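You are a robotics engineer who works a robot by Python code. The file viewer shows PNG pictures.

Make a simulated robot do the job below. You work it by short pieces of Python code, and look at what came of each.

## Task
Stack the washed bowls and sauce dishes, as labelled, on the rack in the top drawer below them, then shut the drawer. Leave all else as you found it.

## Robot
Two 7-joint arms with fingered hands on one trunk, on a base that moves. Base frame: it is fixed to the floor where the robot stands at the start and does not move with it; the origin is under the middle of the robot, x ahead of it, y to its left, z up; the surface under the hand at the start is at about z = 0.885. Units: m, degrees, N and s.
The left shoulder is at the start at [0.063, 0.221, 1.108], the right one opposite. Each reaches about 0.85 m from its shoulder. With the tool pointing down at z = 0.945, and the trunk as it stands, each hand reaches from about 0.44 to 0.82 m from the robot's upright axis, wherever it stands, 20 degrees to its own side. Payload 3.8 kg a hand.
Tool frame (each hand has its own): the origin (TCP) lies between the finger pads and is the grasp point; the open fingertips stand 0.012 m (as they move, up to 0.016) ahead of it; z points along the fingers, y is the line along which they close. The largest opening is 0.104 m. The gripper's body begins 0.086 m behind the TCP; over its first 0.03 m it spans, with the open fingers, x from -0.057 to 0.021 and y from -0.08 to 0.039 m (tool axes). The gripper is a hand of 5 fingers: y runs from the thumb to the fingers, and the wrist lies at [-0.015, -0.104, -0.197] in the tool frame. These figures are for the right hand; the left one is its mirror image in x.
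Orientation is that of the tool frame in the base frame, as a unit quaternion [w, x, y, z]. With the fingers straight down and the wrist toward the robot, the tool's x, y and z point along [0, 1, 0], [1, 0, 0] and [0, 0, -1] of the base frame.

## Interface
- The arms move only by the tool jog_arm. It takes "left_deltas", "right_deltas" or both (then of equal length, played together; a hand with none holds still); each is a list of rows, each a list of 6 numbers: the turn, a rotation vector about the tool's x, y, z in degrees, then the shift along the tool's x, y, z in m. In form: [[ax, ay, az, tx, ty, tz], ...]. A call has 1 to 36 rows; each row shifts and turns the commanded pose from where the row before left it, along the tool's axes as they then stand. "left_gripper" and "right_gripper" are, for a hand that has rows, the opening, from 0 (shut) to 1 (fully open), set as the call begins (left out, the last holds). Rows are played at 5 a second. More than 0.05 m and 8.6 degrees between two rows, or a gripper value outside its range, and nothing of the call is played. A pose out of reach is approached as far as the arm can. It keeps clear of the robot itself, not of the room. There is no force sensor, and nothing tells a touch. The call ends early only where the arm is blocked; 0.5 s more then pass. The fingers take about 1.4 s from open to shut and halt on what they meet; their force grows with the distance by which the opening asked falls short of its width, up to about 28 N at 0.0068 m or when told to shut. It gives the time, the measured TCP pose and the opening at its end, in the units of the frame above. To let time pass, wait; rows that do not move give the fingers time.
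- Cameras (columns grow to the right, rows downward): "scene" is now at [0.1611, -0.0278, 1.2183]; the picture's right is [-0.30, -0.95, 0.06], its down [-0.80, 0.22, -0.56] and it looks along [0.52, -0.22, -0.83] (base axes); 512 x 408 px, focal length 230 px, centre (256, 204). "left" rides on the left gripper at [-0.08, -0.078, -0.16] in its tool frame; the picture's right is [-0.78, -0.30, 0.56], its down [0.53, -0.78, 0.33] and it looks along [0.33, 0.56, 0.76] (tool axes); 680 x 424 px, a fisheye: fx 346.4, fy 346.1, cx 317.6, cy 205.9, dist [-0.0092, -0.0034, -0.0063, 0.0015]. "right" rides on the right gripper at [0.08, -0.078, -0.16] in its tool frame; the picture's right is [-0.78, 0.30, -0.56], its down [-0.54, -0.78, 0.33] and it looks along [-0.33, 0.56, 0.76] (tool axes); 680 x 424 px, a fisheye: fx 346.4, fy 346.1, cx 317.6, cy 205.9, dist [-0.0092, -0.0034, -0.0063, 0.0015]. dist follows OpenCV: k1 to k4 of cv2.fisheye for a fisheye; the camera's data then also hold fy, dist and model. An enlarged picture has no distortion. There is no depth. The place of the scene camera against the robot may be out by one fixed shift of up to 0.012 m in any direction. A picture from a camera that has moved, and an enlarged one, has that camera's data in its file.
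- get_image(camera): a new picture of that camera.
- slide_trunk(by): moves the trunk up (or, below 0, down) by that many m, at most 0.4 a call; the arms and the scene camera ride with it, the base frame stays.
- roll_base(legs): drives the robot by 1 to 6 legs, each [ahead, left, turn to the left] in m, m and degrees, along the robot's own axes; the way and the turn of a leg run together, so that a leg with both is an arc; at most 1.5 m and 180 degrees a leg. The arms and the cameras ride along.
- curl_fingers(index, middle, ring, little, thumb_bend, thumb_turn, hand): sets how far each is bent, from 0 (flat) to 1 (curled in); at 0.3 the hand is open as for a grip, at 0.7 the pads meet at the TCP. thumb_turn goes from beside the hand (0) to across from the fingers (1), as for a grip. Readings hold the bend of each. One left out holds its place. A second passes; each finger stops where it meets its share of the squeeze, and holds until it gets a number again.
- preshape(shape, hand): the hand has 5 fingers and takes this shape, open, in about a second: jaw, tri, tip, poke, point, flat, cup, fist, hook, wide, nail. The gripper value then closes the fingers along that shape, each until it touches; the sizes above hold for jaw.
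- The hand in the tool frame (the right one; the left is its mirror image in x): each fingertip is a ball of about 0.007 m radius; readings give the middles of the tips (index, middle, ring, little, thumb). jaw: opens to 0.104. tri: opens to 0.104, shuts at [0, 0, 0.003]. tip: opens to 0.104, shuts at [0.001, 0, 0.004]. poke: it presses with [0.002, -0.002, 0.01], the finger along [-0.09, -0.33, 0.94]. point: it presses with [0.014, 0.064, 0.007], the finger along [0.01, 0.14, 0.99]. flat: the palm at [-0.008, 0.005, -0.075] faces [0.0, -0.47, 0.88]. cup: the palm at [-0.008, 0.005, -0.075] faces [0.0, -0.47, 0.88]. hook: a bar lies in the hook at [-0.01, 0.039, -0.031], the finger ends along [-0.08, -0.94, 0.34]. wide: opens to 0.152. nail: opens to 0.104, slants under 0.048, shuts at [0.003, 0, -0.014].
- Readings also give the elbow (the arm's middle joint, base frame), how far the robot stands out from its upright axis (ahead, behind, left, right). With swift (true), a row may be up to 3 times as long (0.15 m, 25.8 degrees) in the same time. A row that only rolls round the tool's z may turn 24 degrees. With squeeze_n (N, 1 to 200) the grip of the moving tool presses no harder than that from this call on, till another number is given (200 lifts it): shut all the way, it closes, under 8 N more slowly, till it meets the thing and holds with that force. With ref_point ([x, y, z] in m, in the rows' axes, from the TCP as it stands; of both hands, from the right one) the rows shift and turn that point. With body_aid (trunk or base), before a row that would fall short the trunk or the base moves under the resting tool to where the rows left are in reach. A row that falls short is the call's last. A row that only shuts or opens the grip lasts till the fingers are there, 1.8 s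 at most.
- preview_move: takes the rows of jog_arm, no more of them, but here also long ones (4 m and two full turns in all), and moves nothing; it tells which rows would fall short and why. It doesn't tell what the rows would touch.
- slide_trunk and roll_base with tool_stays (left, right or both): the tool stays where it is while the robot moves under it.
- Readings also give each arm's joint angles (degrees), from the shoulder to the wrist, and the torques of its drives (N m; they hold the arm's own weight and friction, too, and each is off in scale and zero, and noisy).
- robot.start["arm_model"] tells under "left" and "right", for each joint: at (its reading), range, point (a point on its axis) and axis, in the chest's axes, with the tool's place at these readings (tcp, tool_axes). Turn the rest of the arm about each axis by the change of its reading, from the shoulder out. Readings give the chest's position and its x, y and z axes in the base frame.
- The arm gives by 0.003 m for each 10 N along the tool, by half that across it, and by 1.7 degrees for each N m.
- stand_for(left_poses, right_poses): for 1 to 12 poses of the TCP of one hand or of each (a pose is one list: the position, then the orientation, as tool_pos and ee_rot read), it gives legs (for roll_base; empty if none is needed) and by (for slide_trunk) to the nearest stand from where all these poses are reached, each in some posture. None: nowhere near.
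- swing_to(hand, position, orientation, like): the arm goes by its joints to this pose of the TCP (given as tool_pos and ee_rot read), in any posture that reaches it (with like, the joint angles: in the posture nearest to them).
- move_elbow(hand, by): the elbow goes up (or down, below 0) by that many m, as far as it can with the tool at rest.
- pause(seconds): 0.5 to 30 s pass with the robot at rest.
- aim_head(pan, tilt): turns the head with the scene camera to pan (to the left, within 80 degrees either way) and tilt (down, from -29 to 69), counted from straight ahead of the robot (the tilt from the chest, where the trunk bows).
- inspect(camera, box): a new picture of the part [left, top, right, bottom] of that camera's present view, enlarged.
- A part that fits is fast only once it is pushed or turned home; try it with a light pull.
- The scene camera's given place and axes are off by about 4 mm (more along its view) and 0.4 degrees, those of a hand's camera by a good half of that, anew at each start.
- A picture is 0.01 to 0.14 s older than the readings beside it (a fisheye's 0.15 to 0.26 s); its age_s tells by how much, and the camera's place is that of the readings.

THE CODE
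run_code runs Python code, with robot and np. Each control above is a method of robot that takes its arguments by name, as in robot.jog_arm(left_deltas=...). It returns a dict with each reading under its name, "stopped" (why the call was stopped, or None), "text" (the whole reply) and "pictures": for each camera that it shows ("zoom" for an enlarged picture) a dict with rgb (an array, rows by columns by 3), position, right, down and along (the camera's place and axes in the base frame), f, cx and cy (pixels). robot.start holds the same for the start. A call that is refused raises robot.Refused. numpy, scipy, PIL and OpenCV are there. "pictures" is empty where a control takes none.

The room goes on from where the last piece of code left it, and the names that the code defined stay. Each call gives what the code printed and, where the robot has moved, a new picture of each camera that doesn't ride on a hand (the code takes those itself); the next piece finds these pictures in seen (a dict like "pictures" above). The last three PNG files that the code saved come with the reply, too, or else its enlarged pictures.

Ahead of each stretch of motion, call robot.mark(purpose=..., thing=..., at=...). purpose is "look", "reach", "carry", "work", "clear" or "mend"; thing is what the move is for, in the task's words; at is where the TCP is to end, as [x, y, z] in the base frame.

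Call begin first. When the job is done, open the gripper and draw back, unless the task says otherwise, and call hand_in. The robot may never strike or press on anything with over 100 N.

Request:
begin()

```text
The code runs in /workdir/runs/start0.
time: 0.0
left_tool_pos: [0.4022, 0.2202, 0.8246]
left_ee_rot: [-0.001, 0.707, 0.707, 0.0]
left_opening: 0.1038
left_shape: jaw
left_bend: [0.3, 0.3, 0.3, 0.3, 0.3, 0.97]
left_fingertips: [[-0.0059, 0.0584, 0.0035], [0.0113, 0.0592, 0.0038], [0.028, 0.0596, -0.0004], [0.043, 0.0571, -0.0188], [0.0004, -0.059, 0.0023]]
left_joint angles: [0.5, 24.5, -1.2, 143.8, 15.5, -93.7, 20.2]
left_joint torques: [4.17, 3.33, 2.63, 3.69, -0.28, 0.97, -0.06]
left_elbow: [0.045, 0.3402, 0.8397]
right_tool_pos: [0.5352, -0.2615, 0.9377]
right_ee_rot: [0.0, 0.707, 0.707, 0.0]
right_opening: 0.1035
right_shape: jaw
right_bend: [0.3, 0.3, 0.3, 0.3, 0.3, 0.97]
right_fingertips: [[0.0057, 0.0581, 0.003], [-0.0112, 0.0593, 0.0042], [-0.0284, 0.0594, -0.0009], [-0.0426, 0.056, -0.0194], [-0.0004, -0.0592, 0.0024]]
right_joint angles: [49.1, 54.5, -24.0, 117.6, 48.9, -89.8, 35.9]
right_joint torques: [13.44, 4.73, 5.63, 3.47, -0.6, 0.79, 0.01]
right_elbow: [0.1996, -0.4574, 0.9832]
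trunk travel left (down, up): [-0.19, 0.266]
robot x, y, heading: [0.0, -0.0052, 0.1]
stands out: [0.611, 0.317, 0.409, 0.532]
chest position: [0.0242, -0.0005, 1.1151]
chest axes: [[0.9827, 0.0, -0.1854], [0.0, 1.0, 0.0], [0.1854, 0.0, 0.9827]]
head pan, tilt: [-18.0, 45.6]
at 0 s; pictures: scene
```

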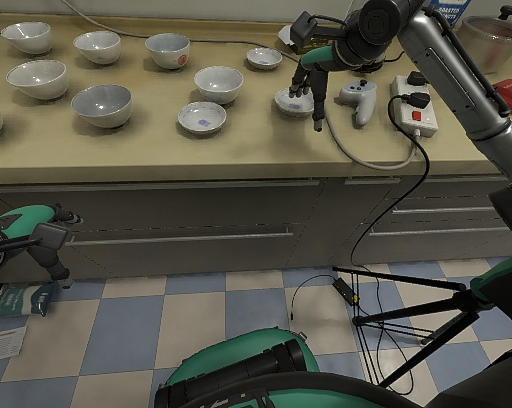

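```python
from PIL import Image
import json
def save(p,name,scale=1):
    im=Image.fromarray(np.asarray(p['rgb']).astype('uint8'))
    if scale!=1: im=im.resize((int(im.width*scale),int(im.height*scale)),Image.LANCZOS)
    im.save(name)
print(robot.start.keys())
print({k:v for k,v in robot.start.items() if k not in('pictures','text')})
p=robot.start['pictures']['scene']
print({k:v for k,v in p.items() if k!='rgb'})
a=robot.inspect(camera='scene',box=[0,0,170,140]); save(a['pictures']['zoom'],'a.png')
print({k:(v if k!='rgb' else v.shape) for k,v in a['pictures']['zoom'].items()})
a=robot.inspect(camera='scene',box=[150,10,330,150]); save(a['pictures']['zoom'],'b.png')
a=robot.inspect(camera='scene',box=[0,130,360,330]); save(a['pictures']['zoom'],'c.png')
```

```text
dict_keys(['stopped', 'text', 'time', 'left_tool_pos', 'left_ee_rot', 'left_opening', 'left_shape', 'left_bend', 'left_fingertips', 'left_joint angles', 'left_joint torques', 'left_elbow', 'right_tool_pos', 'right_ee_rot', 'right_opening', 'right_shape', 'right_bend', 'right_fingertips', 'right_joint angles', 'right_joint torques', 'right_elbow', 'trunk travel left (down, up)', 'robot x, y, heading', 'stands out', 'chest position', 'chest axes', 'head pan, tilt', 'pictures', 'arm_model'])
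{'stopped': None, 'time': 0.0, 'left_tool_pos': [0.4022, 0.2202, 0.8246], 'left_ee_rot': [-0.001, 0.707, 0.707, 0.0], 'left_opening': 0.1038, 'left_shape': 'jaw', 'left_bend': [0.3, 0.3, 0.3, 0.3, 0.3, 0.97], 'left_fingertips': [[-0.0059, 0.0584, 0.0035], [0.0113, 0.0592, 0.0038], [0.028, 0.0596, -0.0004], [0.043, 0.0571, -0.0188], [0.0004, -0.059, 0.0023]], 'left_joint angles': [0.5, 24.5, -1.2, 143.8, 15.5, -93.7, 20.2], 'left_joint torques': [4.17, 3.33, 2.63, 3.69, -0.28, 0.97, -0.06], 'left_elbow': [0.045, 0.3402, 0.8397], 'right_tool_pos': [0.5352, -0.2615, 0.9377], 'right_ee_rot': [0.0, 0.707, 0.707, 0.0], 'right_opening': 0.1035, 'right_shape': 'jaw', 'right_bend': [0.3, 0.3, 0.3, 0.3, 0.3, 0.97], 'right_fingertips': [[0.0057, 0.0581, 0.003], [-0.0112, 0.0593, 0.0042], [-0.0284, 0.0594, -0.0009], [-0.0426, 0.056, -0.0194], [-0.0004, -0.0592, 0.0024]], 'right_joint angles': [49.1, 54.5, -24.0, 117.6, 48.9, -89.8, 35.9], 'right_joint torques': [13.44, 4.73, 5.63, 3.47, -0.6, 0.79, 0.01], 'right_elbow': [0.1996, -0.4574, 0.9832], 'trunk travel left (down, up)': [-0.19, 0.266], 'robot x, y, heading': [0.0, -0.0052, 0.1], 'stands out': [0.611, 0.317, 0.409, 0.532], 'chest position': [0.0242, -0.0005, 1.1151], 'chest axes': [[0.9827, 0.0, -0.1854], [0.0, 1.0, 0.0], [0.1854, 0.0, 0.9827]], 'head pan, tilt': [-18.0, 45.6], 'arm_model': {'left': {'at': [0.47, 24.46, -1.18, 143.81, 15.51, -93.65, 20.24], 'range': [[-66.0, 170.0], [-23.0, 147.0], [-147.0, 147.0], [2.0, 144.0], [-164.0, 164.0], [-115.0, 115.0], [-172.0, 172.0]], 'point': [[0.0397, 0.1521, 0.0002], [0.0397, 0.2211, 0.0002], [0.0404, 0.2574, -0.0795], [0.0715, 0.3415, -0.2656], [0.1568, 0.312, -0.2044], [0.2871, 0.235, -0.0406], [0.3277, 0.235, -0.0777]], 'axis': [[0.0, -1.0, 0.0], [1.0, 0.0, 0.0084], [-0.0076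, -0.414, 0.9102], [-0.0172, -0.9101, -0.4141], [-0.5842, 0.3452, -0.7345], [-0.2335, -0.9382, -0.2553], [-0.7385, 0.0003, 0.6742]], 'slides': [False, False, False, False, False, False, False], 'tcp': [0.4261, 0.2199, -0.2152], 'tool_axes': [[0.0003, 1.0, -0.0002], [0.9829, -0.0002, 0.184], [0.184, -0.0003, -0.9829]]}, 'right': {'at': [49.1, 54.54, -24.02, 117.64, 48.95, -89.77, 35.92], 'range': [[-66.0, 170.0], [-23.0, 147.0], [-147.0, 147.0], [2.0, 144.0], [-164.0, 164.0], [-115.0, 115.0], [-172.0, 172.0]], 'point': [[0.0397, -0.1521, 0.0002], [0.0397, -0.2211, 0.0002], [0.0781, -0.2924, -0.033], [0.1929, -0.452, -0.0966], [0.2736, -0.4084, -0.0376], [0.3959, -0.2775, 0.0953], [0.4365, -0.2775, 0.0582]], 'axis': [[0.0, -1.0, 0.0], [-0.6545, 0.0, -0.756], [0.4386, -0.8146, -0.3797], [-0.296, -0.5298, 0.7948], [0.5483, 0.5871, 0.5956], [0.3954, -0.8095, 0.434], [0.7391, -0.0001, -0.6736]], 'slides': [False, False, False, False, False, False, False], 'tcp': [0.535, -0.2625, -0.0793], 'tool_axes': [[-0.0003, 1.0, -0.0005], [0.9828, 0.0004, 0.1849], [0.1849, -0.0004, -0.9828]]}}}
{'position': array([ 0.1611, -0.0278,  1.2183]), 'right': array([-0.303 , -0.9513,  0.0571]), 'down': array([-0.7979,  0.2205, -0.561 ]), 'along': array([ 0.5211, -0.2156, -0.8258]), 'f': 230.0, 'cx': 256.0, 'cy': 204.0, 'age_s': 0.02}
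{'position': array([ 0.1611, -0.0278,  1.2183]), 'right': array([-0.303 , -0.9513,  0.0571]), 'down': array([-0.7979,  0.2205, -0.561 ]), 'along': array([ 0.5211, -0.2156, -0.8258]), 'f': 670.3, 'cx': 746.1, 'cy': 594.5, 'age_s': 0.02, 'rgb': (408, 512, 3)}
at 0 s; pictures: a.png, b.png, c.png
```

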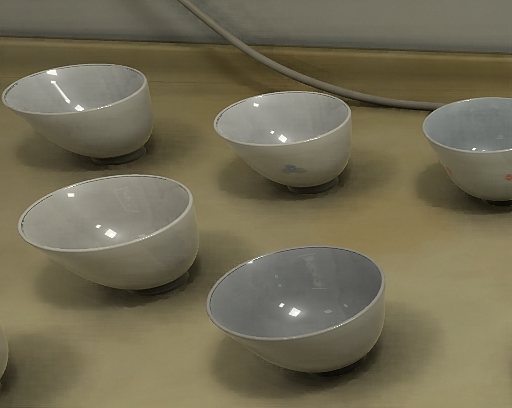

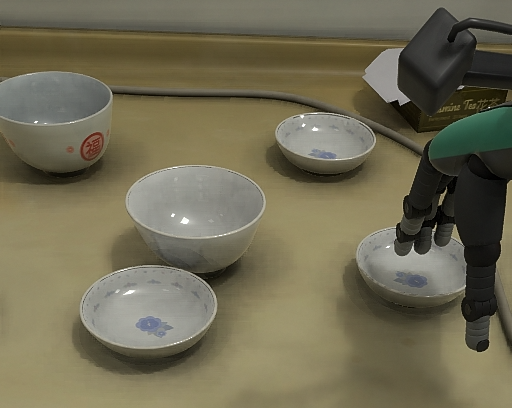

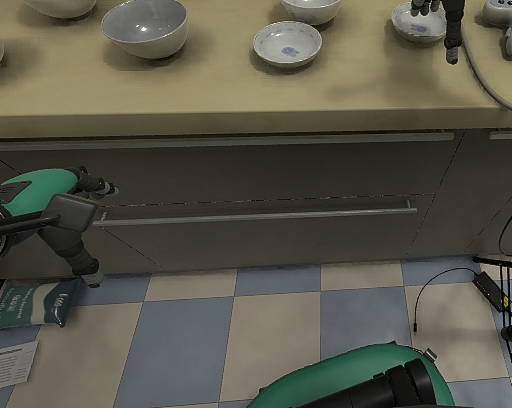

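```python
P0=robot.start['pictures']['scene']
robot.mark(purpose='look',thing='washed bowls and sauce dishes')
r=robot.aim_head(pan=15,tilt=40)
print(r['text'])
p=robot.get_image(camera='scene')['pictures']['scene']; P1=p
save(p,'a.png',2)
print({k:v for k,v in p.items() if k!='rgb'})
save(robot.get_image(camera='left')['pictures']['left'],'b.png')
save(robot.get_image(camera='right')['pictures']['right'],'c.png')
```

```text
time: 1.4
left_tool_pos: [0.4022, 0.2202, 0.8246]
left_ee_rot: [-0.001, 0.707, 0.707, 0.0]
left_opening: 0.1038
left_shape: jaw
left_bend: [0.3, 0.3, 0.3, 0.3, 0.3, 0.97]
left_fingertips: [[-0.0059, 0.0584, 0.0035], [0.0113, 0.0592, 0.0038], [0.028, 0.0596, -0.0004], [0.043, 0.0571, -0.0188], [0.0004, -0.059, 0.0023]]
left_joint angles: [0.5, 24.5, -1.2, 143.8, 15.5, -93.7, 20.2]
left_joint torques: [4.11, 3.41, 2.6, 3.46, -0.29, 0.96, -0.03]
left_elbow: [0.045, 0.3402, 0.8397]
right_tool_pos: [0.5352, -0.2615, 0.9377]
right_ee_rot: [0.0, 0.707, 0.707, 0.0]
right_opening: 0.1035
right_shape: jaw
right_bend: [0.3, 0.3, 0.3, 0.3, 0.3, 0.97]
right_fingertips: [[0.0057, 0.0581, 0.003], [-0.0112, 0.0593, 0.0042], [-0.0284, 0.0594, -0.0009], [-0.0426, 0.056, -0.0194], [-0.0004, -0.0592, 0.0024]]
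right_joint angles: [49.1, 54.5, -24.0, 117.6, 48.9, -89.8, 35.9]
right_joint torques: [13.41, 4.73, 5.61, 3.63, -0.59, 0.79, 0.02]
right_elbow: [0.1996, -0.4574, 0.9832]
trunk travel left (down, up): [-0.19, 0.266]
robot x, y, heading: [0.0, -0.0052, 0.1]
stands out: [0.611, 0.317, 0.409, 0.532]
chest position: [0.0242, -0.0005, 1.1151]
chest axes: [[0.9827, 0.0, -0.1854], [0.0, 1.0, 0.0], [0.1854, 0.0, 0.9827]]
head pan, tilt: [15.0, 40.0]
{'position': array([0.1688, 0.0245, 1.2261]), 'right': array([ 0.2537, -0.9661, -0.0479]), 'down': array([-0.7528, -0.1661, -0.637 ]), 'along': array([ 0.6074,  0.1976, -0.7694]), 'f': 230.0, 'cx': 256.0, 'cy': 204.0, 'age_s': 0.028}
at 1 s; pictures: scene, a.png, b.png, c.png
```

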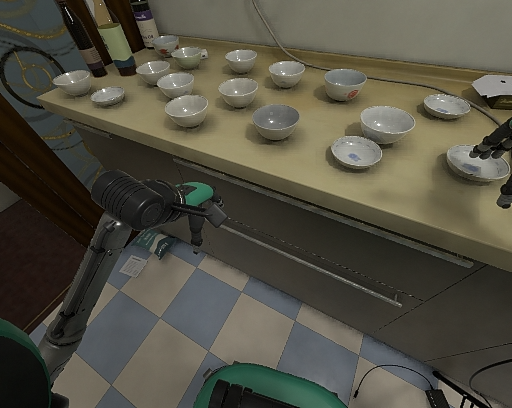

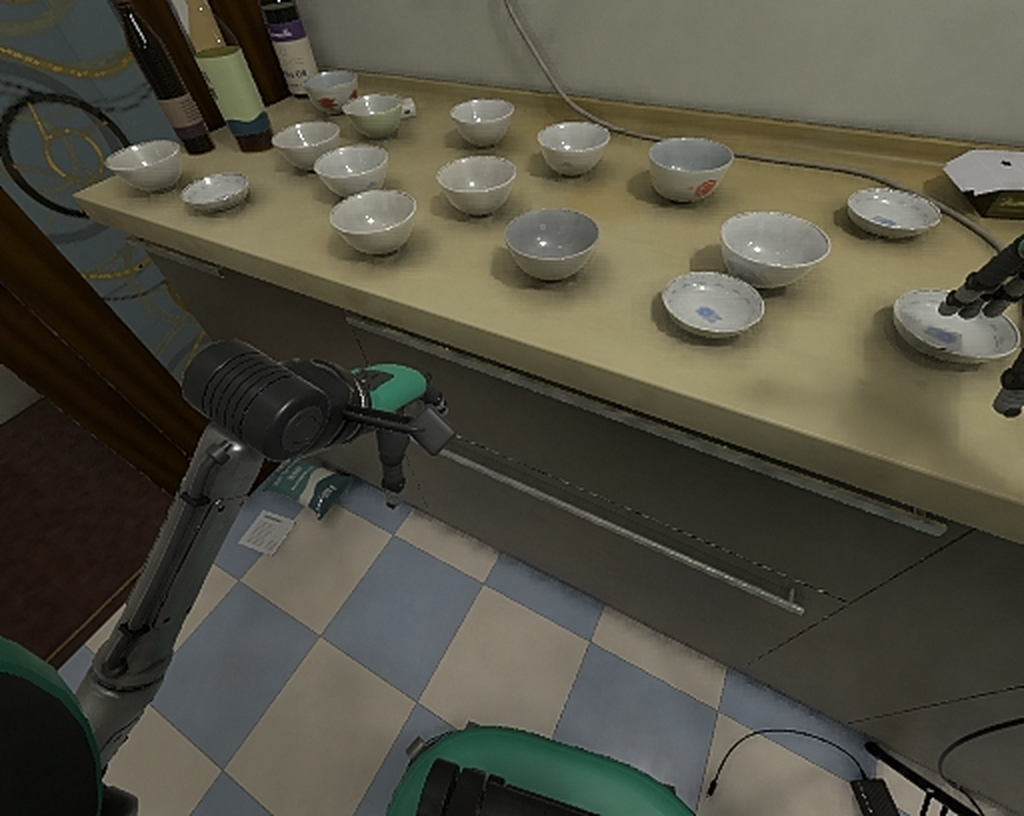

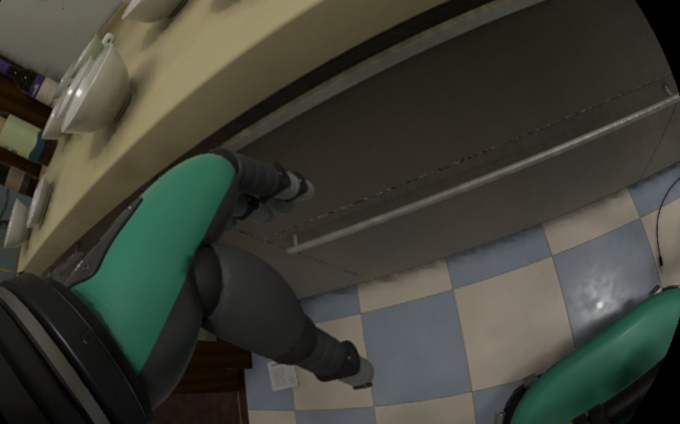

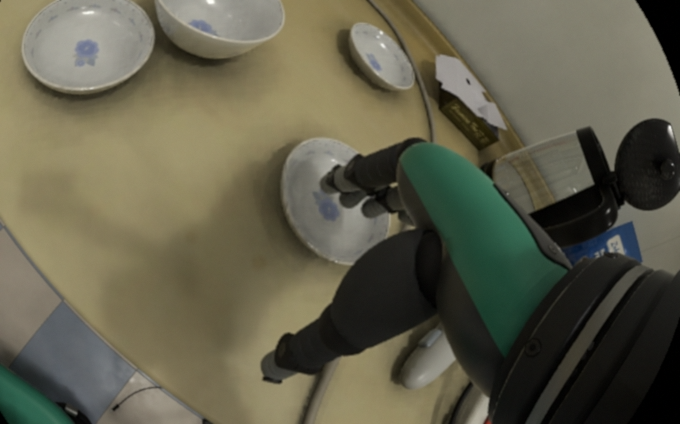

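```python
def zoom(box,name,cam='scene',scale=2):
    a=robot.inspect(camera=cam,box=box); z=a['pictures']['zoom']; save(z,name,scale); return z
z1=zoom([30,20,170,132],'a.png')
z2=zoom([140,20,280,132],'b.png')
z3=zoom([230,40,420,190],'c.png')
```

```text
at 1 s; pictures: a.png, b.png, c.png
```

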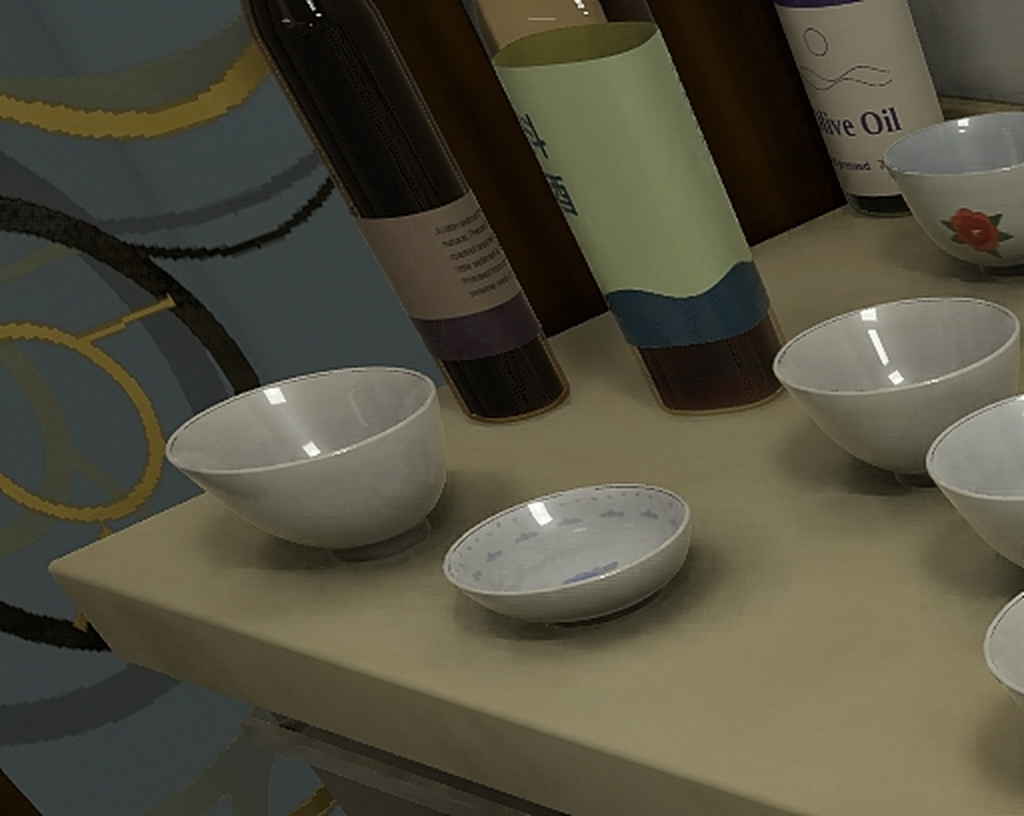

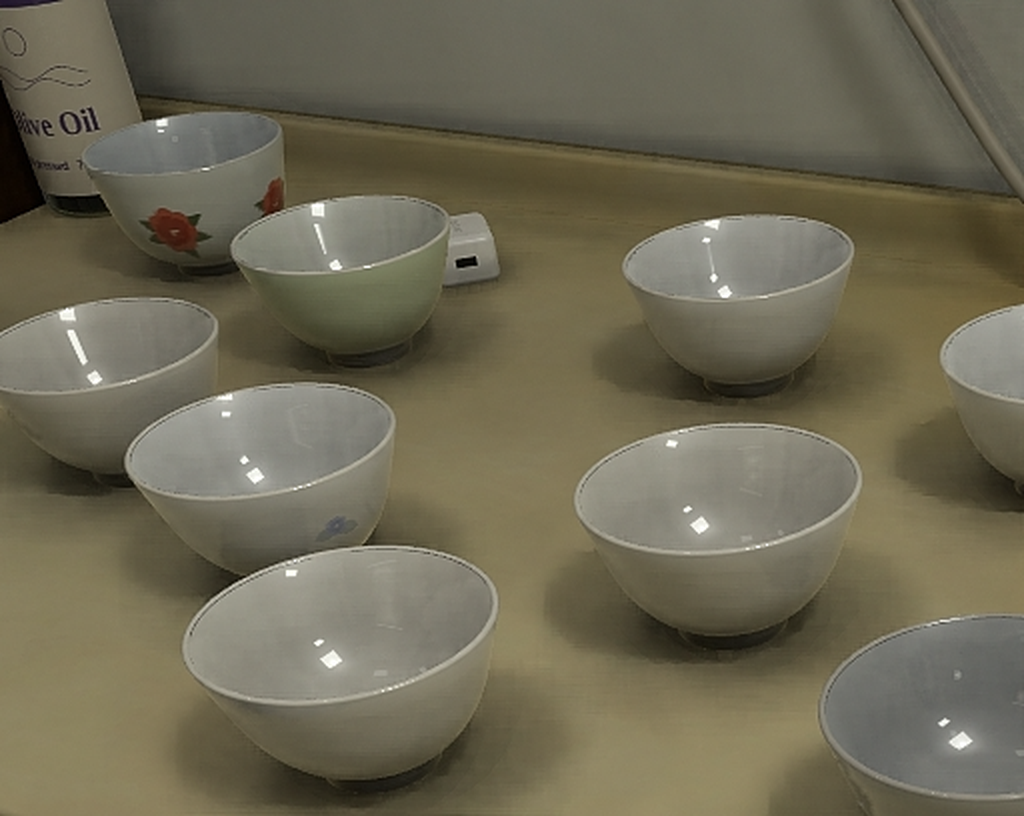

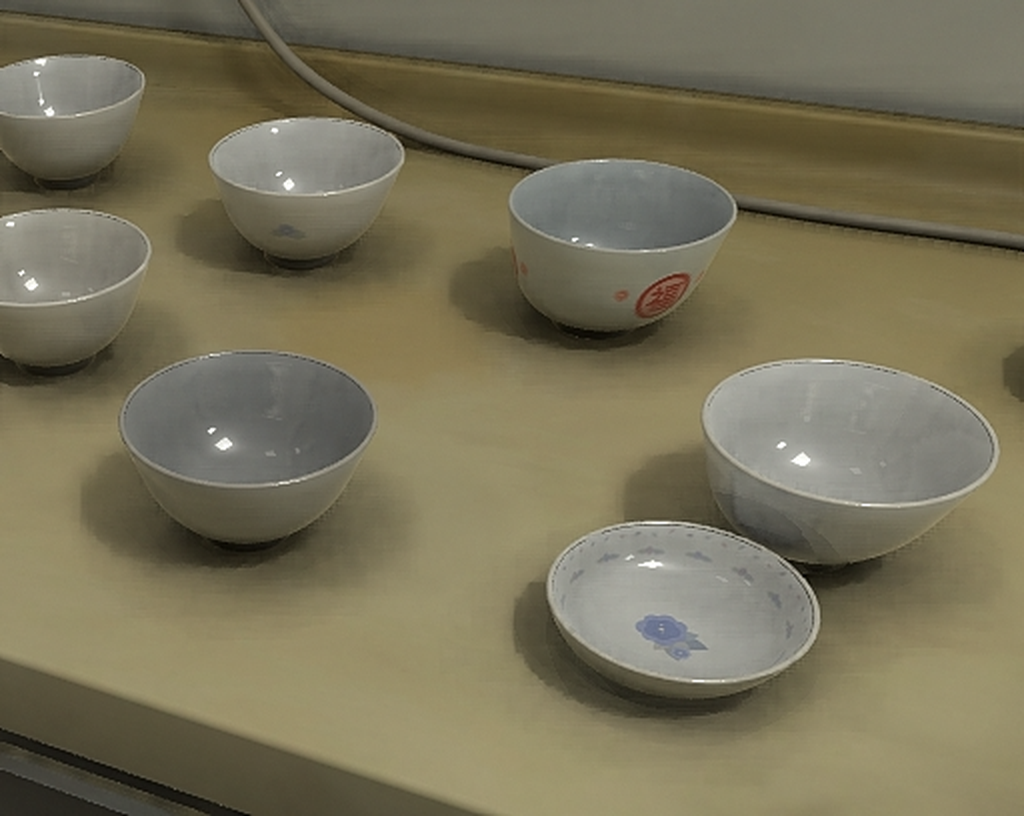

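```python
z4=zoom([400,215,500,295],'a.png')
z5=zoom([150,130,250,210],'b.png')
z6=zoom([270,180,440,340],'c.png')
def ray(p,u,v):
    d=np.array(p['along'])+(u-p['cx'])/p['f']*np.array(p['right'])+(v-p['cy'])/p['f']*np.array(p['down'])
    return np.array(p['position']),d/np.linalg.norm(d)
def hit(p,u,v,val,ax=2):
    o,d=ray(p,u,v); t=(val-o[ax])/d[ax]; return o+t*d
def proj(p,X):
    X=np.asarray(X,float)-p['position']
    z=X@p['along']; return np.stack([p['cx']+p['f']*(X@p['right'])/z,p['cy']+p['f']*(X@p['down'])/z],-1)
def tri(obs):
    A=np.zeros((3,3));b=np.zeros(3)
    for p,u,v in obs:
        o,d=ray(p,u,v); M=np.eye(3)-np.outer(d,d); A+=M;b+=M@o
    return np.linalg.solve(A,b)
for uv in [(38,97),(250,181),(500,248)]: print(hit(P1,*uv,0.885))
for uv in [(0,168),(250,165),(490,160)]: print(hit(P0,*uv,0.885))
```

```text
[0.74080368 0.97410171 0.885     ]
[0.49615399 0.14042532 0.885     ]
[ 0.4340285  -0.28654987  0.885     ]
[0.56995258 0.30848524 0.885     ]
[ 0.46350696 -0.13167015  0.885     ]
[ 0.34555579 -0.64638057  0.885     ]
at 1 s; pictures: a.png, b.png, c.png
```

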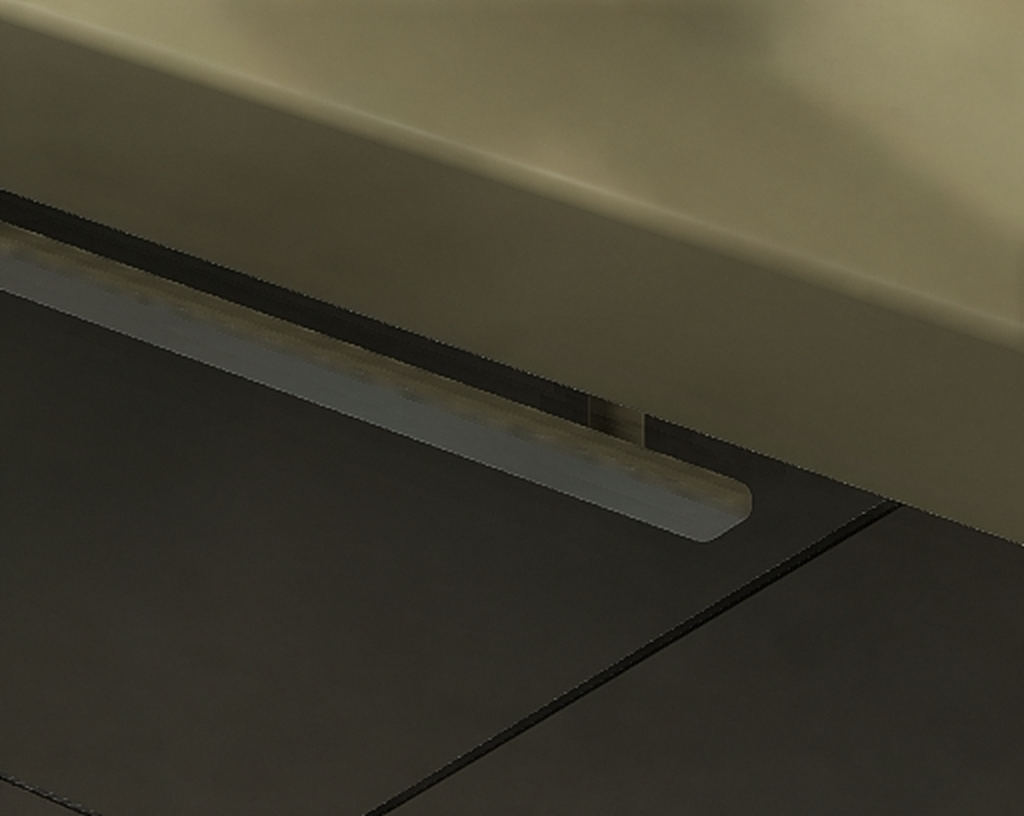

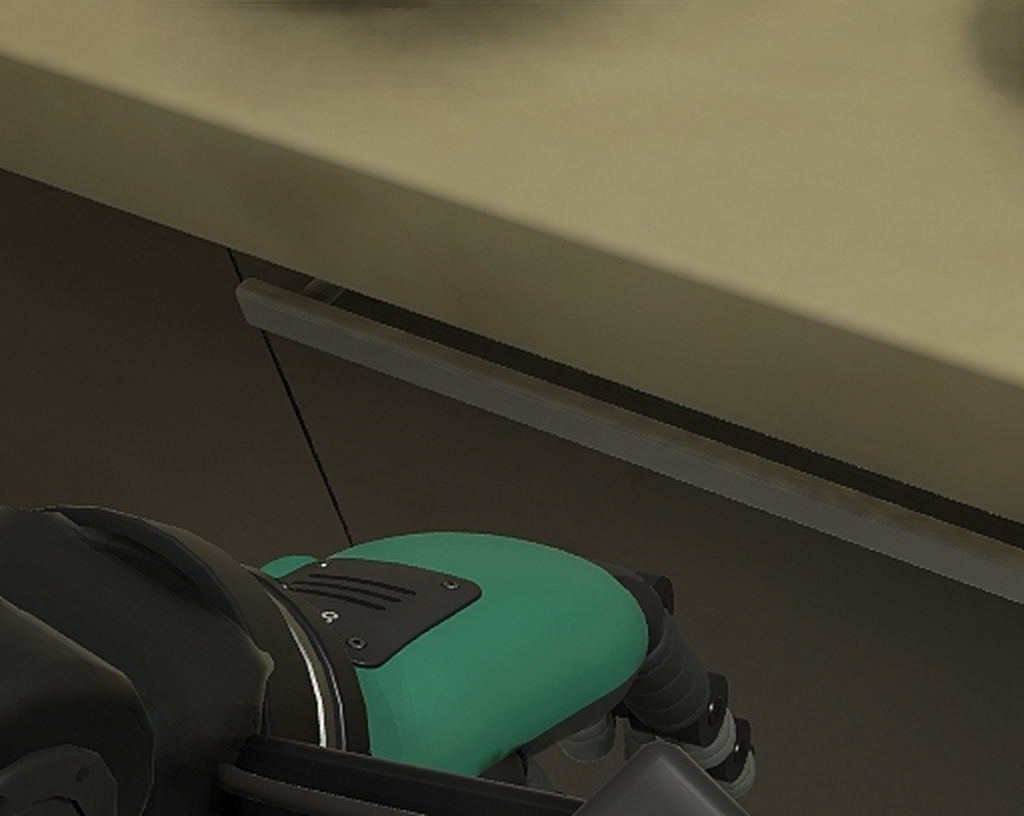

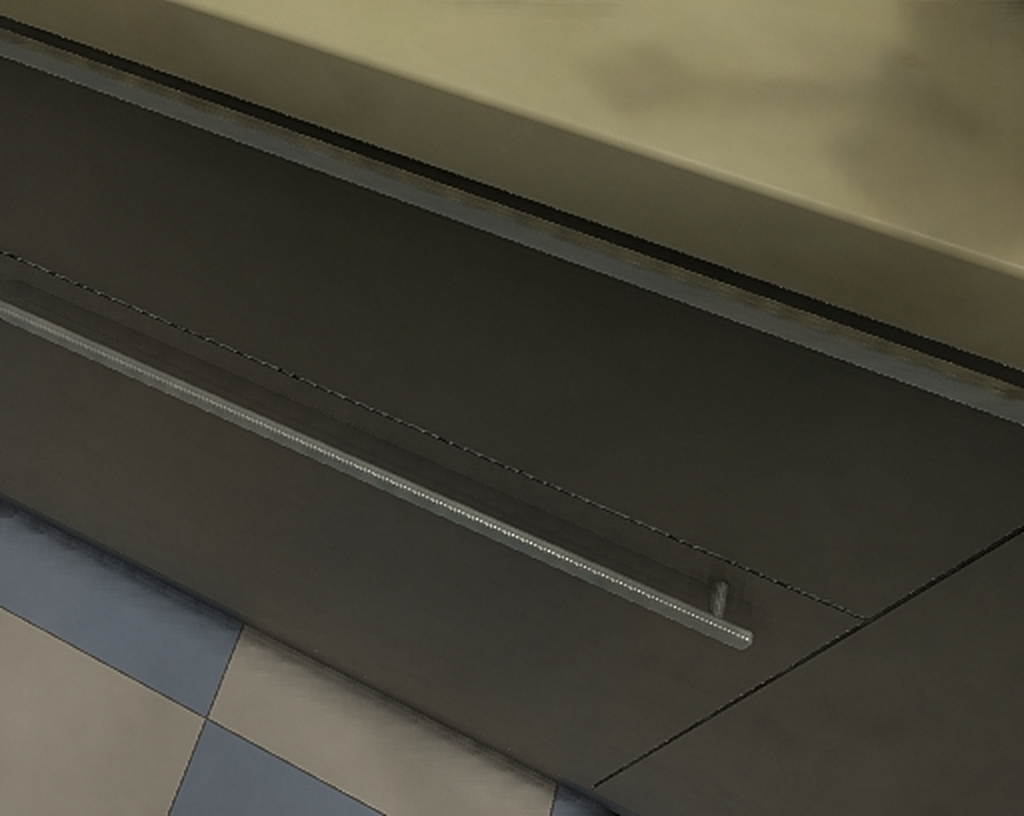

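```python
L0=robot.get_image(camera='left')['pictures']['left']
print({k:v for k,v in L0.items() if k!='rgb'})
l1=zoom([150,60,330,200],'a.png',cam='left')
l2=zoom([380,0,560,120],'b.png',cam='left')
l3=zoom([0,130,200,320],'c.png',cam='left')
for z in (l1,l2,l3): print({k:(v if k!='rgb' else v.shape) for k,v in z.items()})
```

```text
{'position': array([0.3241, 0.1404, 0.9839]), 'right': array([-0.2976, -0.7761, -0.556 ]), 'down': array([-0.7769,  0.5353, -0.3314]), 'along': array([ 0.5548,  0.3334, -0.7623]), 'f': 346.4, 'cx': 317.6, 'cy': 205.9, 'fy': 346.1, 'dist': array([-0.0092, -0.0034, -0.0063,  0.0015]), 'model': 'fisheye', 'age_s': 0.179}
{'position': array([0.3241, 0.1404, 0.9839]), 'right': array([-0.2976, -0.7761, -0.556 ]), 'down': array([-0.7769,  0.5353, -0.3314]), 'along': array([ 0.5548,  0.3334, -0.7623]), 'f': 1124.1, 'cx': 637.1, 'cy': 627.2, 'age_s': 0.179, 'rgb': (680, 680, 3)}
{'position': array([0.3241, 0.1404, 0.9839]), 'right': array([-0.2976, -0.7761, -0.556 ]), 'down': array([-0.7769,  0.5353, -0.3314]), 'along': array([ 0.5548,  0.3334, -0.7623]), 'f': 811.3, 'cx': -151.3, 'cy': 797.1, 'age_s': 0.179, 'rgb': (680, 680, 3)}
{'position': array([0.3241, 0.1404, 0.9839]), 'right': array([-0.2976, -0.7761, -0.556 ]), 'down': array([-0.7769,  0.5353, -0.3314]), 'along': array([ 0.5548,  0.3334, -0.7623]), 'f': 627.9, 'cx': 902.1, 'cy': 281.3, 'age_s': 0.179, 'rgb': (680, 680, 3)}
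at 1 s; pictures: a.png, b.png, c.png
```

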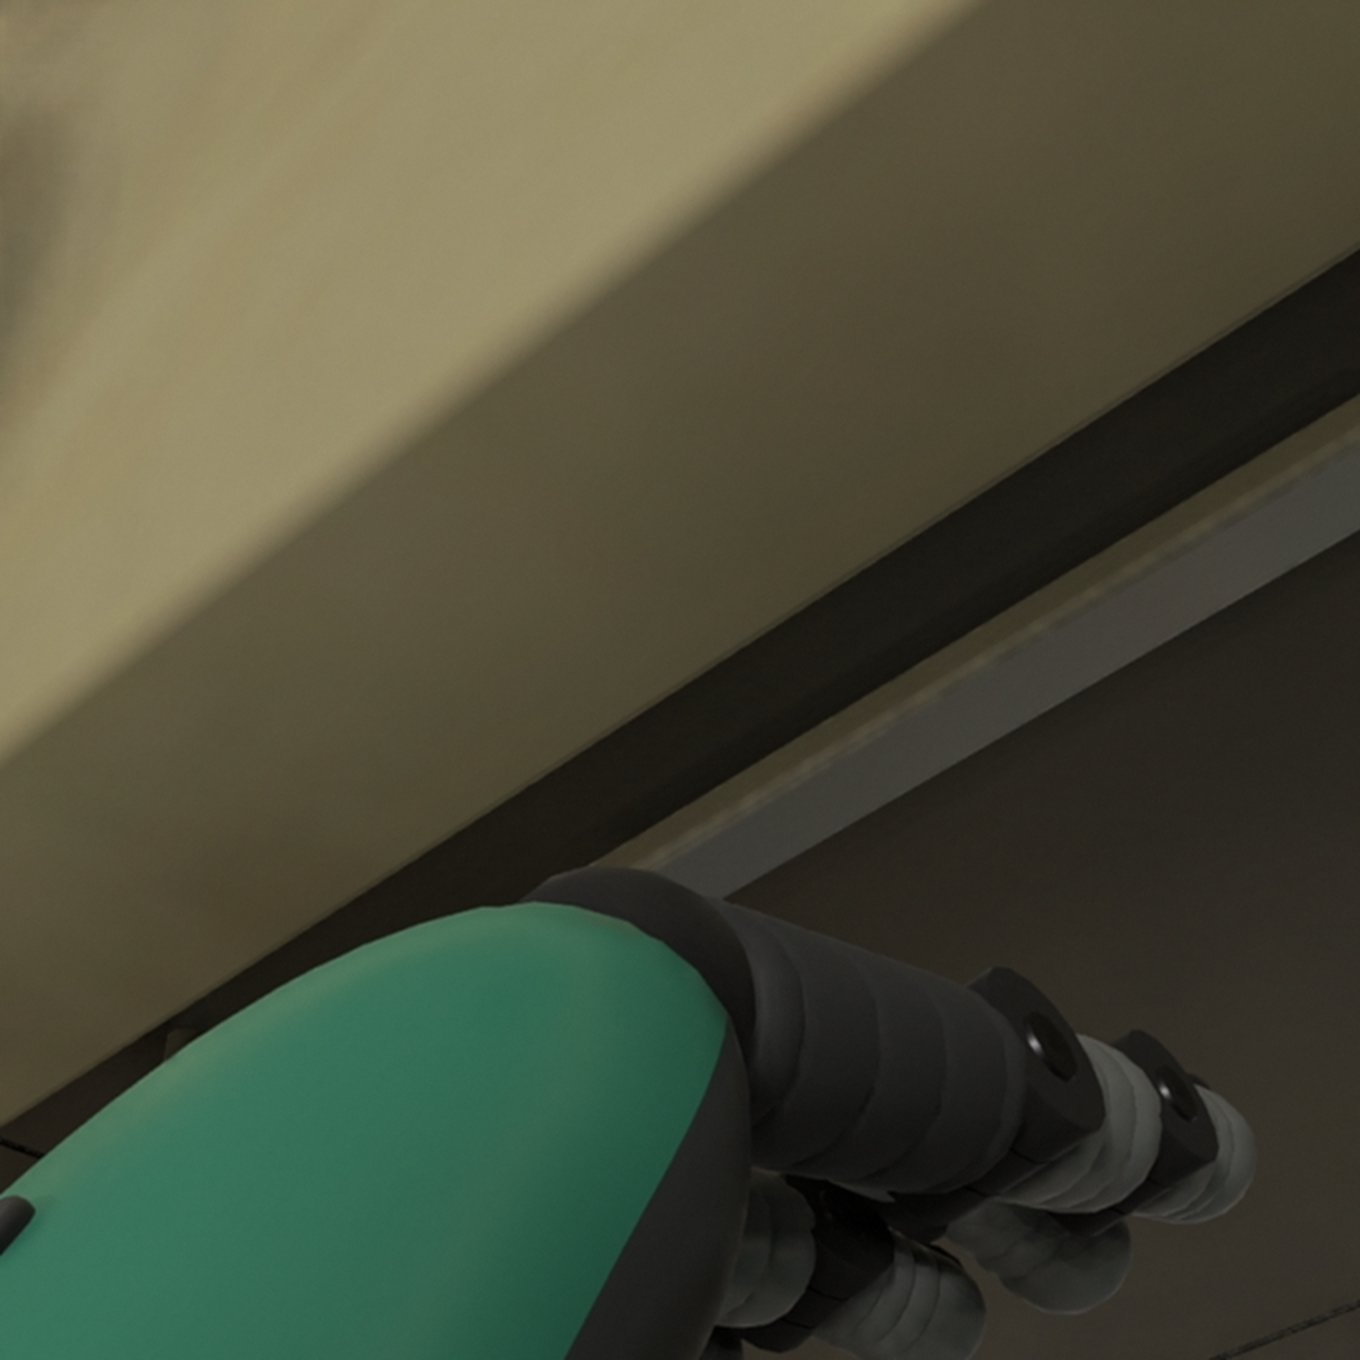

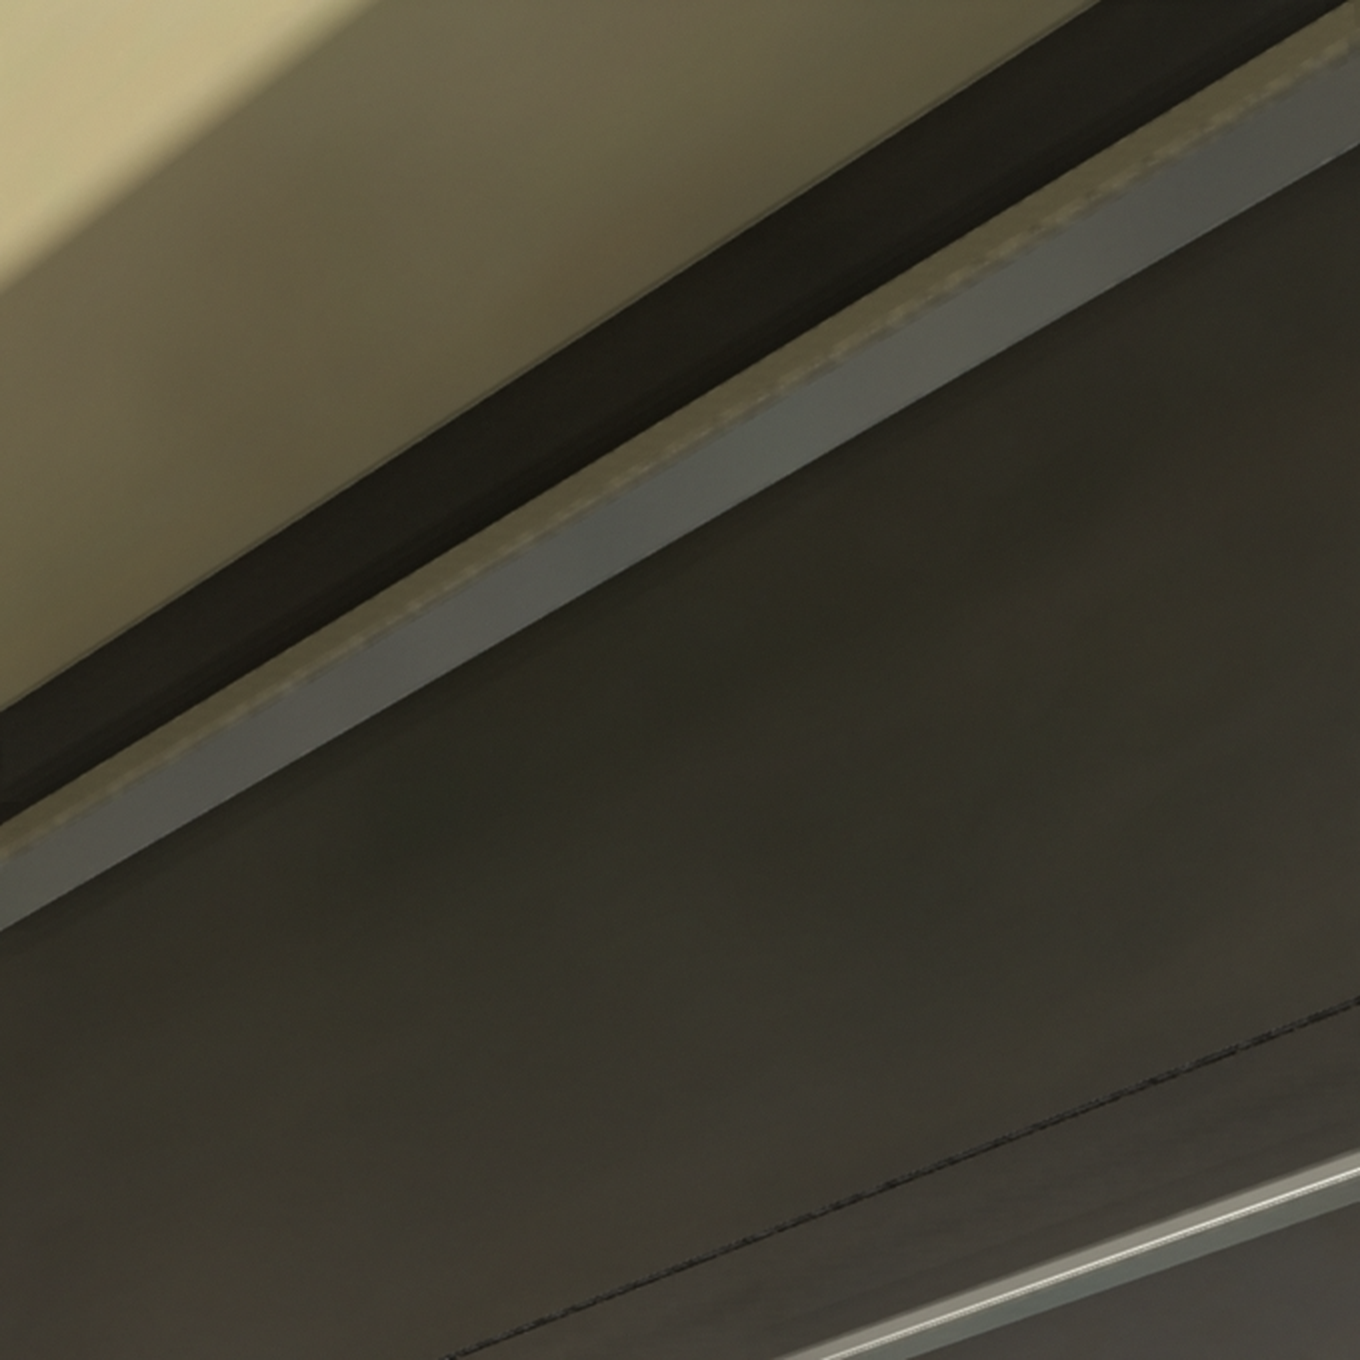

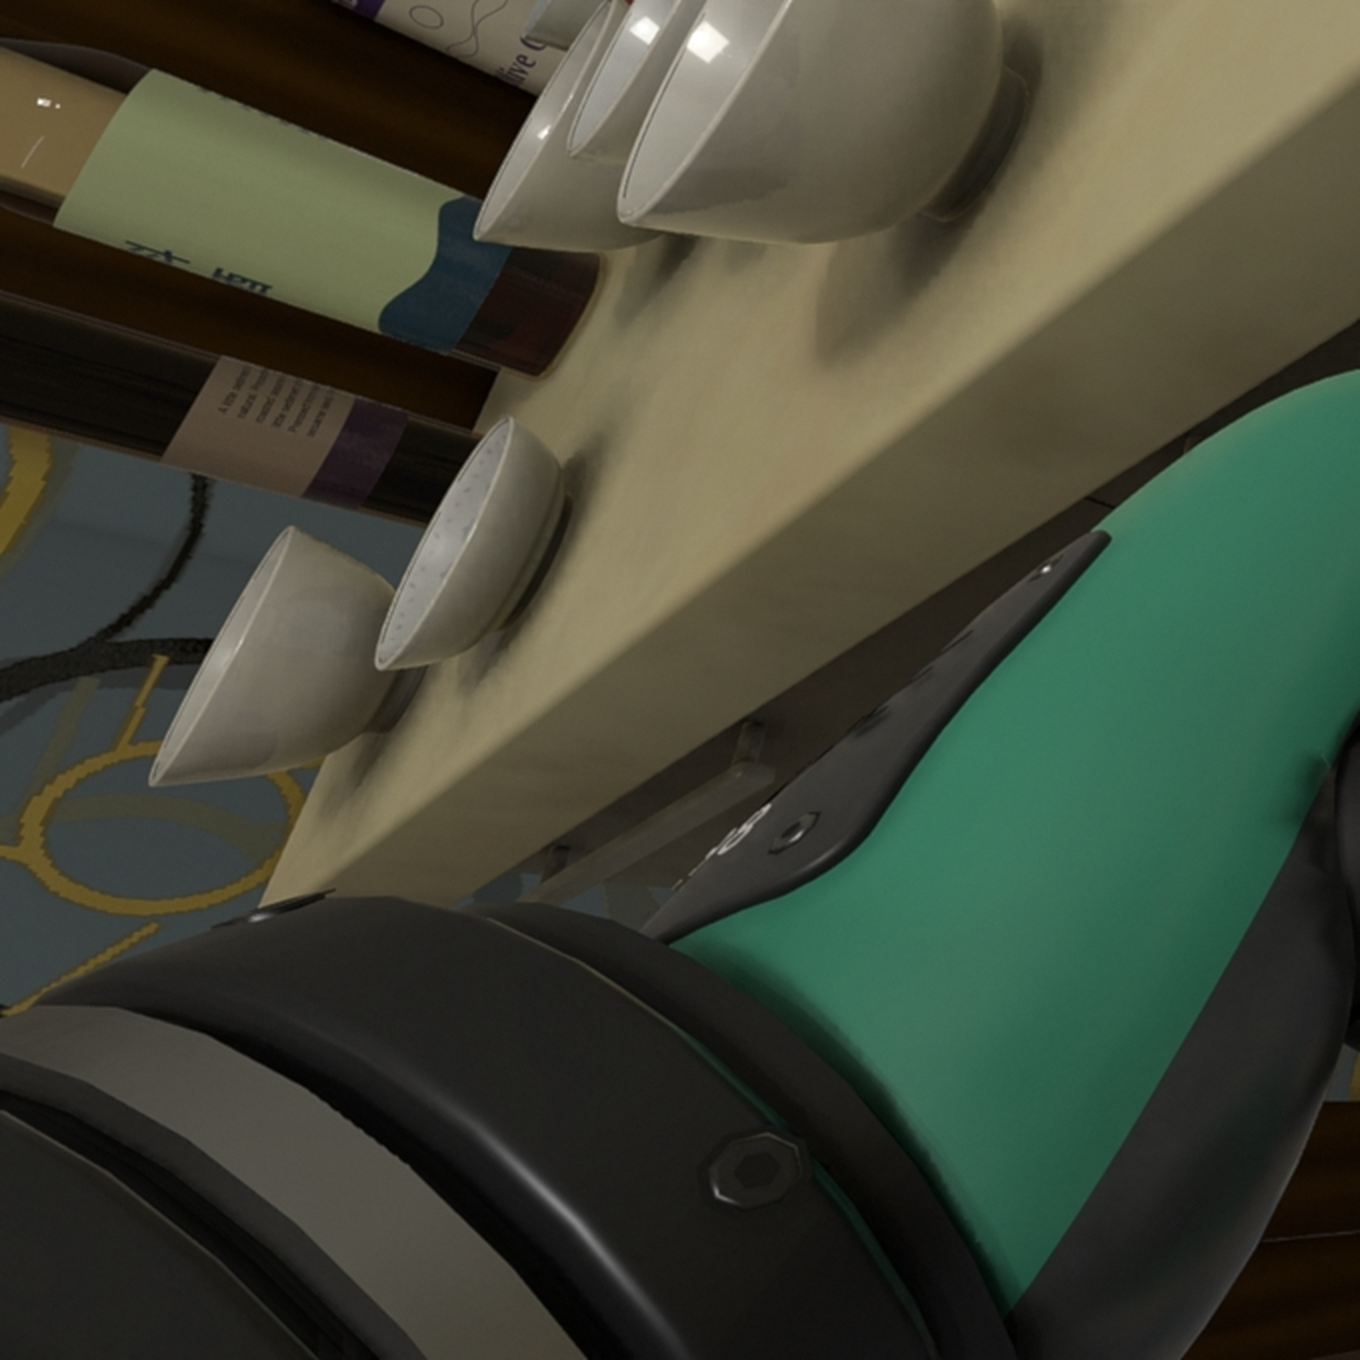

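```python
from scipy.optimize import least_squares
lines={
'top':[(z4,0,8),(z4,1024,335),(z5,0,52),(z5,1024,378),(l1,0,765),(l1,980,0),(l2,0,285),(l2,370,0)],
'bot':[(z4,0,190),(z4,1024,545),(z5,0,168),(z5,1024,520),(l1,0,1128),(l1,1360,250),(l2,0,712),(l2,1100,0)],
'htop':[(z4,0,222),(z4,740,480),(z5,345,308),(z5,1024,550),(l1,600,862),(l1,1360,397),(l2,0,825),(l2,1345,0)],
'hbot':[(z4,0,290),(z4,703,541),(z5,255,327),(z5,1024,603),(l1,725,897),(l1,1360,528),(l2,0,932),(l2,1360,145)],
'gap':[(z6,0,254),(z6,865,620),(l2,445,1358),(l2,1360,1000)]}
def res(x):
    th=x[0]; n=np.array([np.cos(th),np.sin(th),0]); u=np.array([-np.sin(th),np.cos(th),0]); out=[]
    for i,(k,obs) in enumerate(lines.items()):
        q=n*x[1+2*i]+np.array([0,0,x[2+2*i]])
        for p,a,b in obs:
            o,d=ray(p,a/2,b/2); c=np.cross(d,u); c/=np.linalg.norm(c); out.append((q-o)@c)
    return np.array(out)
s=least_squares(res,[-.23]+[.48,.88]*5)
print(np.degrees(s.x[0]),dict(zip(lines,s.x[1:].reshape(-1,2).round(4))),(s.fun*1000).round(1))
TH=s.x[0]
N=np.array([np.cos(TH),np.sin(TH),0]);U=np.array([-np.sin(TH),np.cos(TH),0]);Z=np.array([0,0,1.])
C=np.stack([N,U,Z],1)  # counter coords -> base
def toC(X): return np.asarray(X)@C
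def toB(X): return np.asarray(X)@C.T
def hitC(p,u,v,val,ax=2):
    o,d=ray(p,u,v);o=toC(o);d=toC(d); return o+(val-o[ax])/d[ax]*d
for nm,p,a,b in [('hR',z4,703,541),('hL',z5,255,327)]:
    print(nm,hitC(p,a/2,b/2,s.x[7],0))
print('gapR',hitC(z6,865/2,620/2,s.x[9],0),hitC(z4,890/2,505/2,s.x[9],0),'gapL',hitC(z5,230/2,250/2,s.x[9],0),hitC(z5,350/2,540/2,s.x[9],0), 'bottom',hitC(z6,595/2,785/2,s.x[9],0))
print(toC(robot.start['left_tool_pos']),toC(robot.start['right_tool_pos']))
```

```text
-13.380918981323322 {'top': array([0.5042, 0.8685]), 'bot': array([0.5086, 0.8155]), 'htop': array([0.5323, 0.7777]), 'hbot': array([0.5297, 0.7588]), 'gap': array([ 1.8787, -1.8858])} [ 0.1 -0.6  0.9 -0.5  0.4  0.  -0.3 -0.1  0.6  0.4 -0.1 -0.9  0.1  0.1
 -0.1 -0.2  0.6  0.2 -0.9  0.1  0.4  0.3 -0.2 -0.5  0.5  0.  -0.2 -0.4
  0.  -0.2  0.1  0.1  0.6 -1.9 -1.1  2.4]
hR [ 0.52970109 -0.20855199  0.75872575]
hL [0.52970109 0.58042257 0.75902905]
gapR [ 1.87869827 -1.25014877 -1.8817599 ] [ 1.87869827 -1.25669608 -0.80287164] gapL [ 1.87869827  2.4471014  -0.79475479] [ 1.87869827  2.44323206 -1.36732967] bottom [ 1.87869827 -1.25709441 -3.87454394]
[0.34032193 0.30730094 0.8246    ] [ 0.58118828 -0.13054297  0.9377    ]
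at 1 s; pictures: none, as the robot has not moved
```

```python
R0=robot.get_image(camera='right')['pictures']['right']
r1=zoom([0,200,230,424],'a.png',cam='right',scale=1.5)
r2=zoom([10,0,300,130],'b.png',cam='right',scale=1.5)
z7=zoom([420,80,512,220],'c.png')
```

```text
at 1 s; pictures: a.png, b.png, c.png
```

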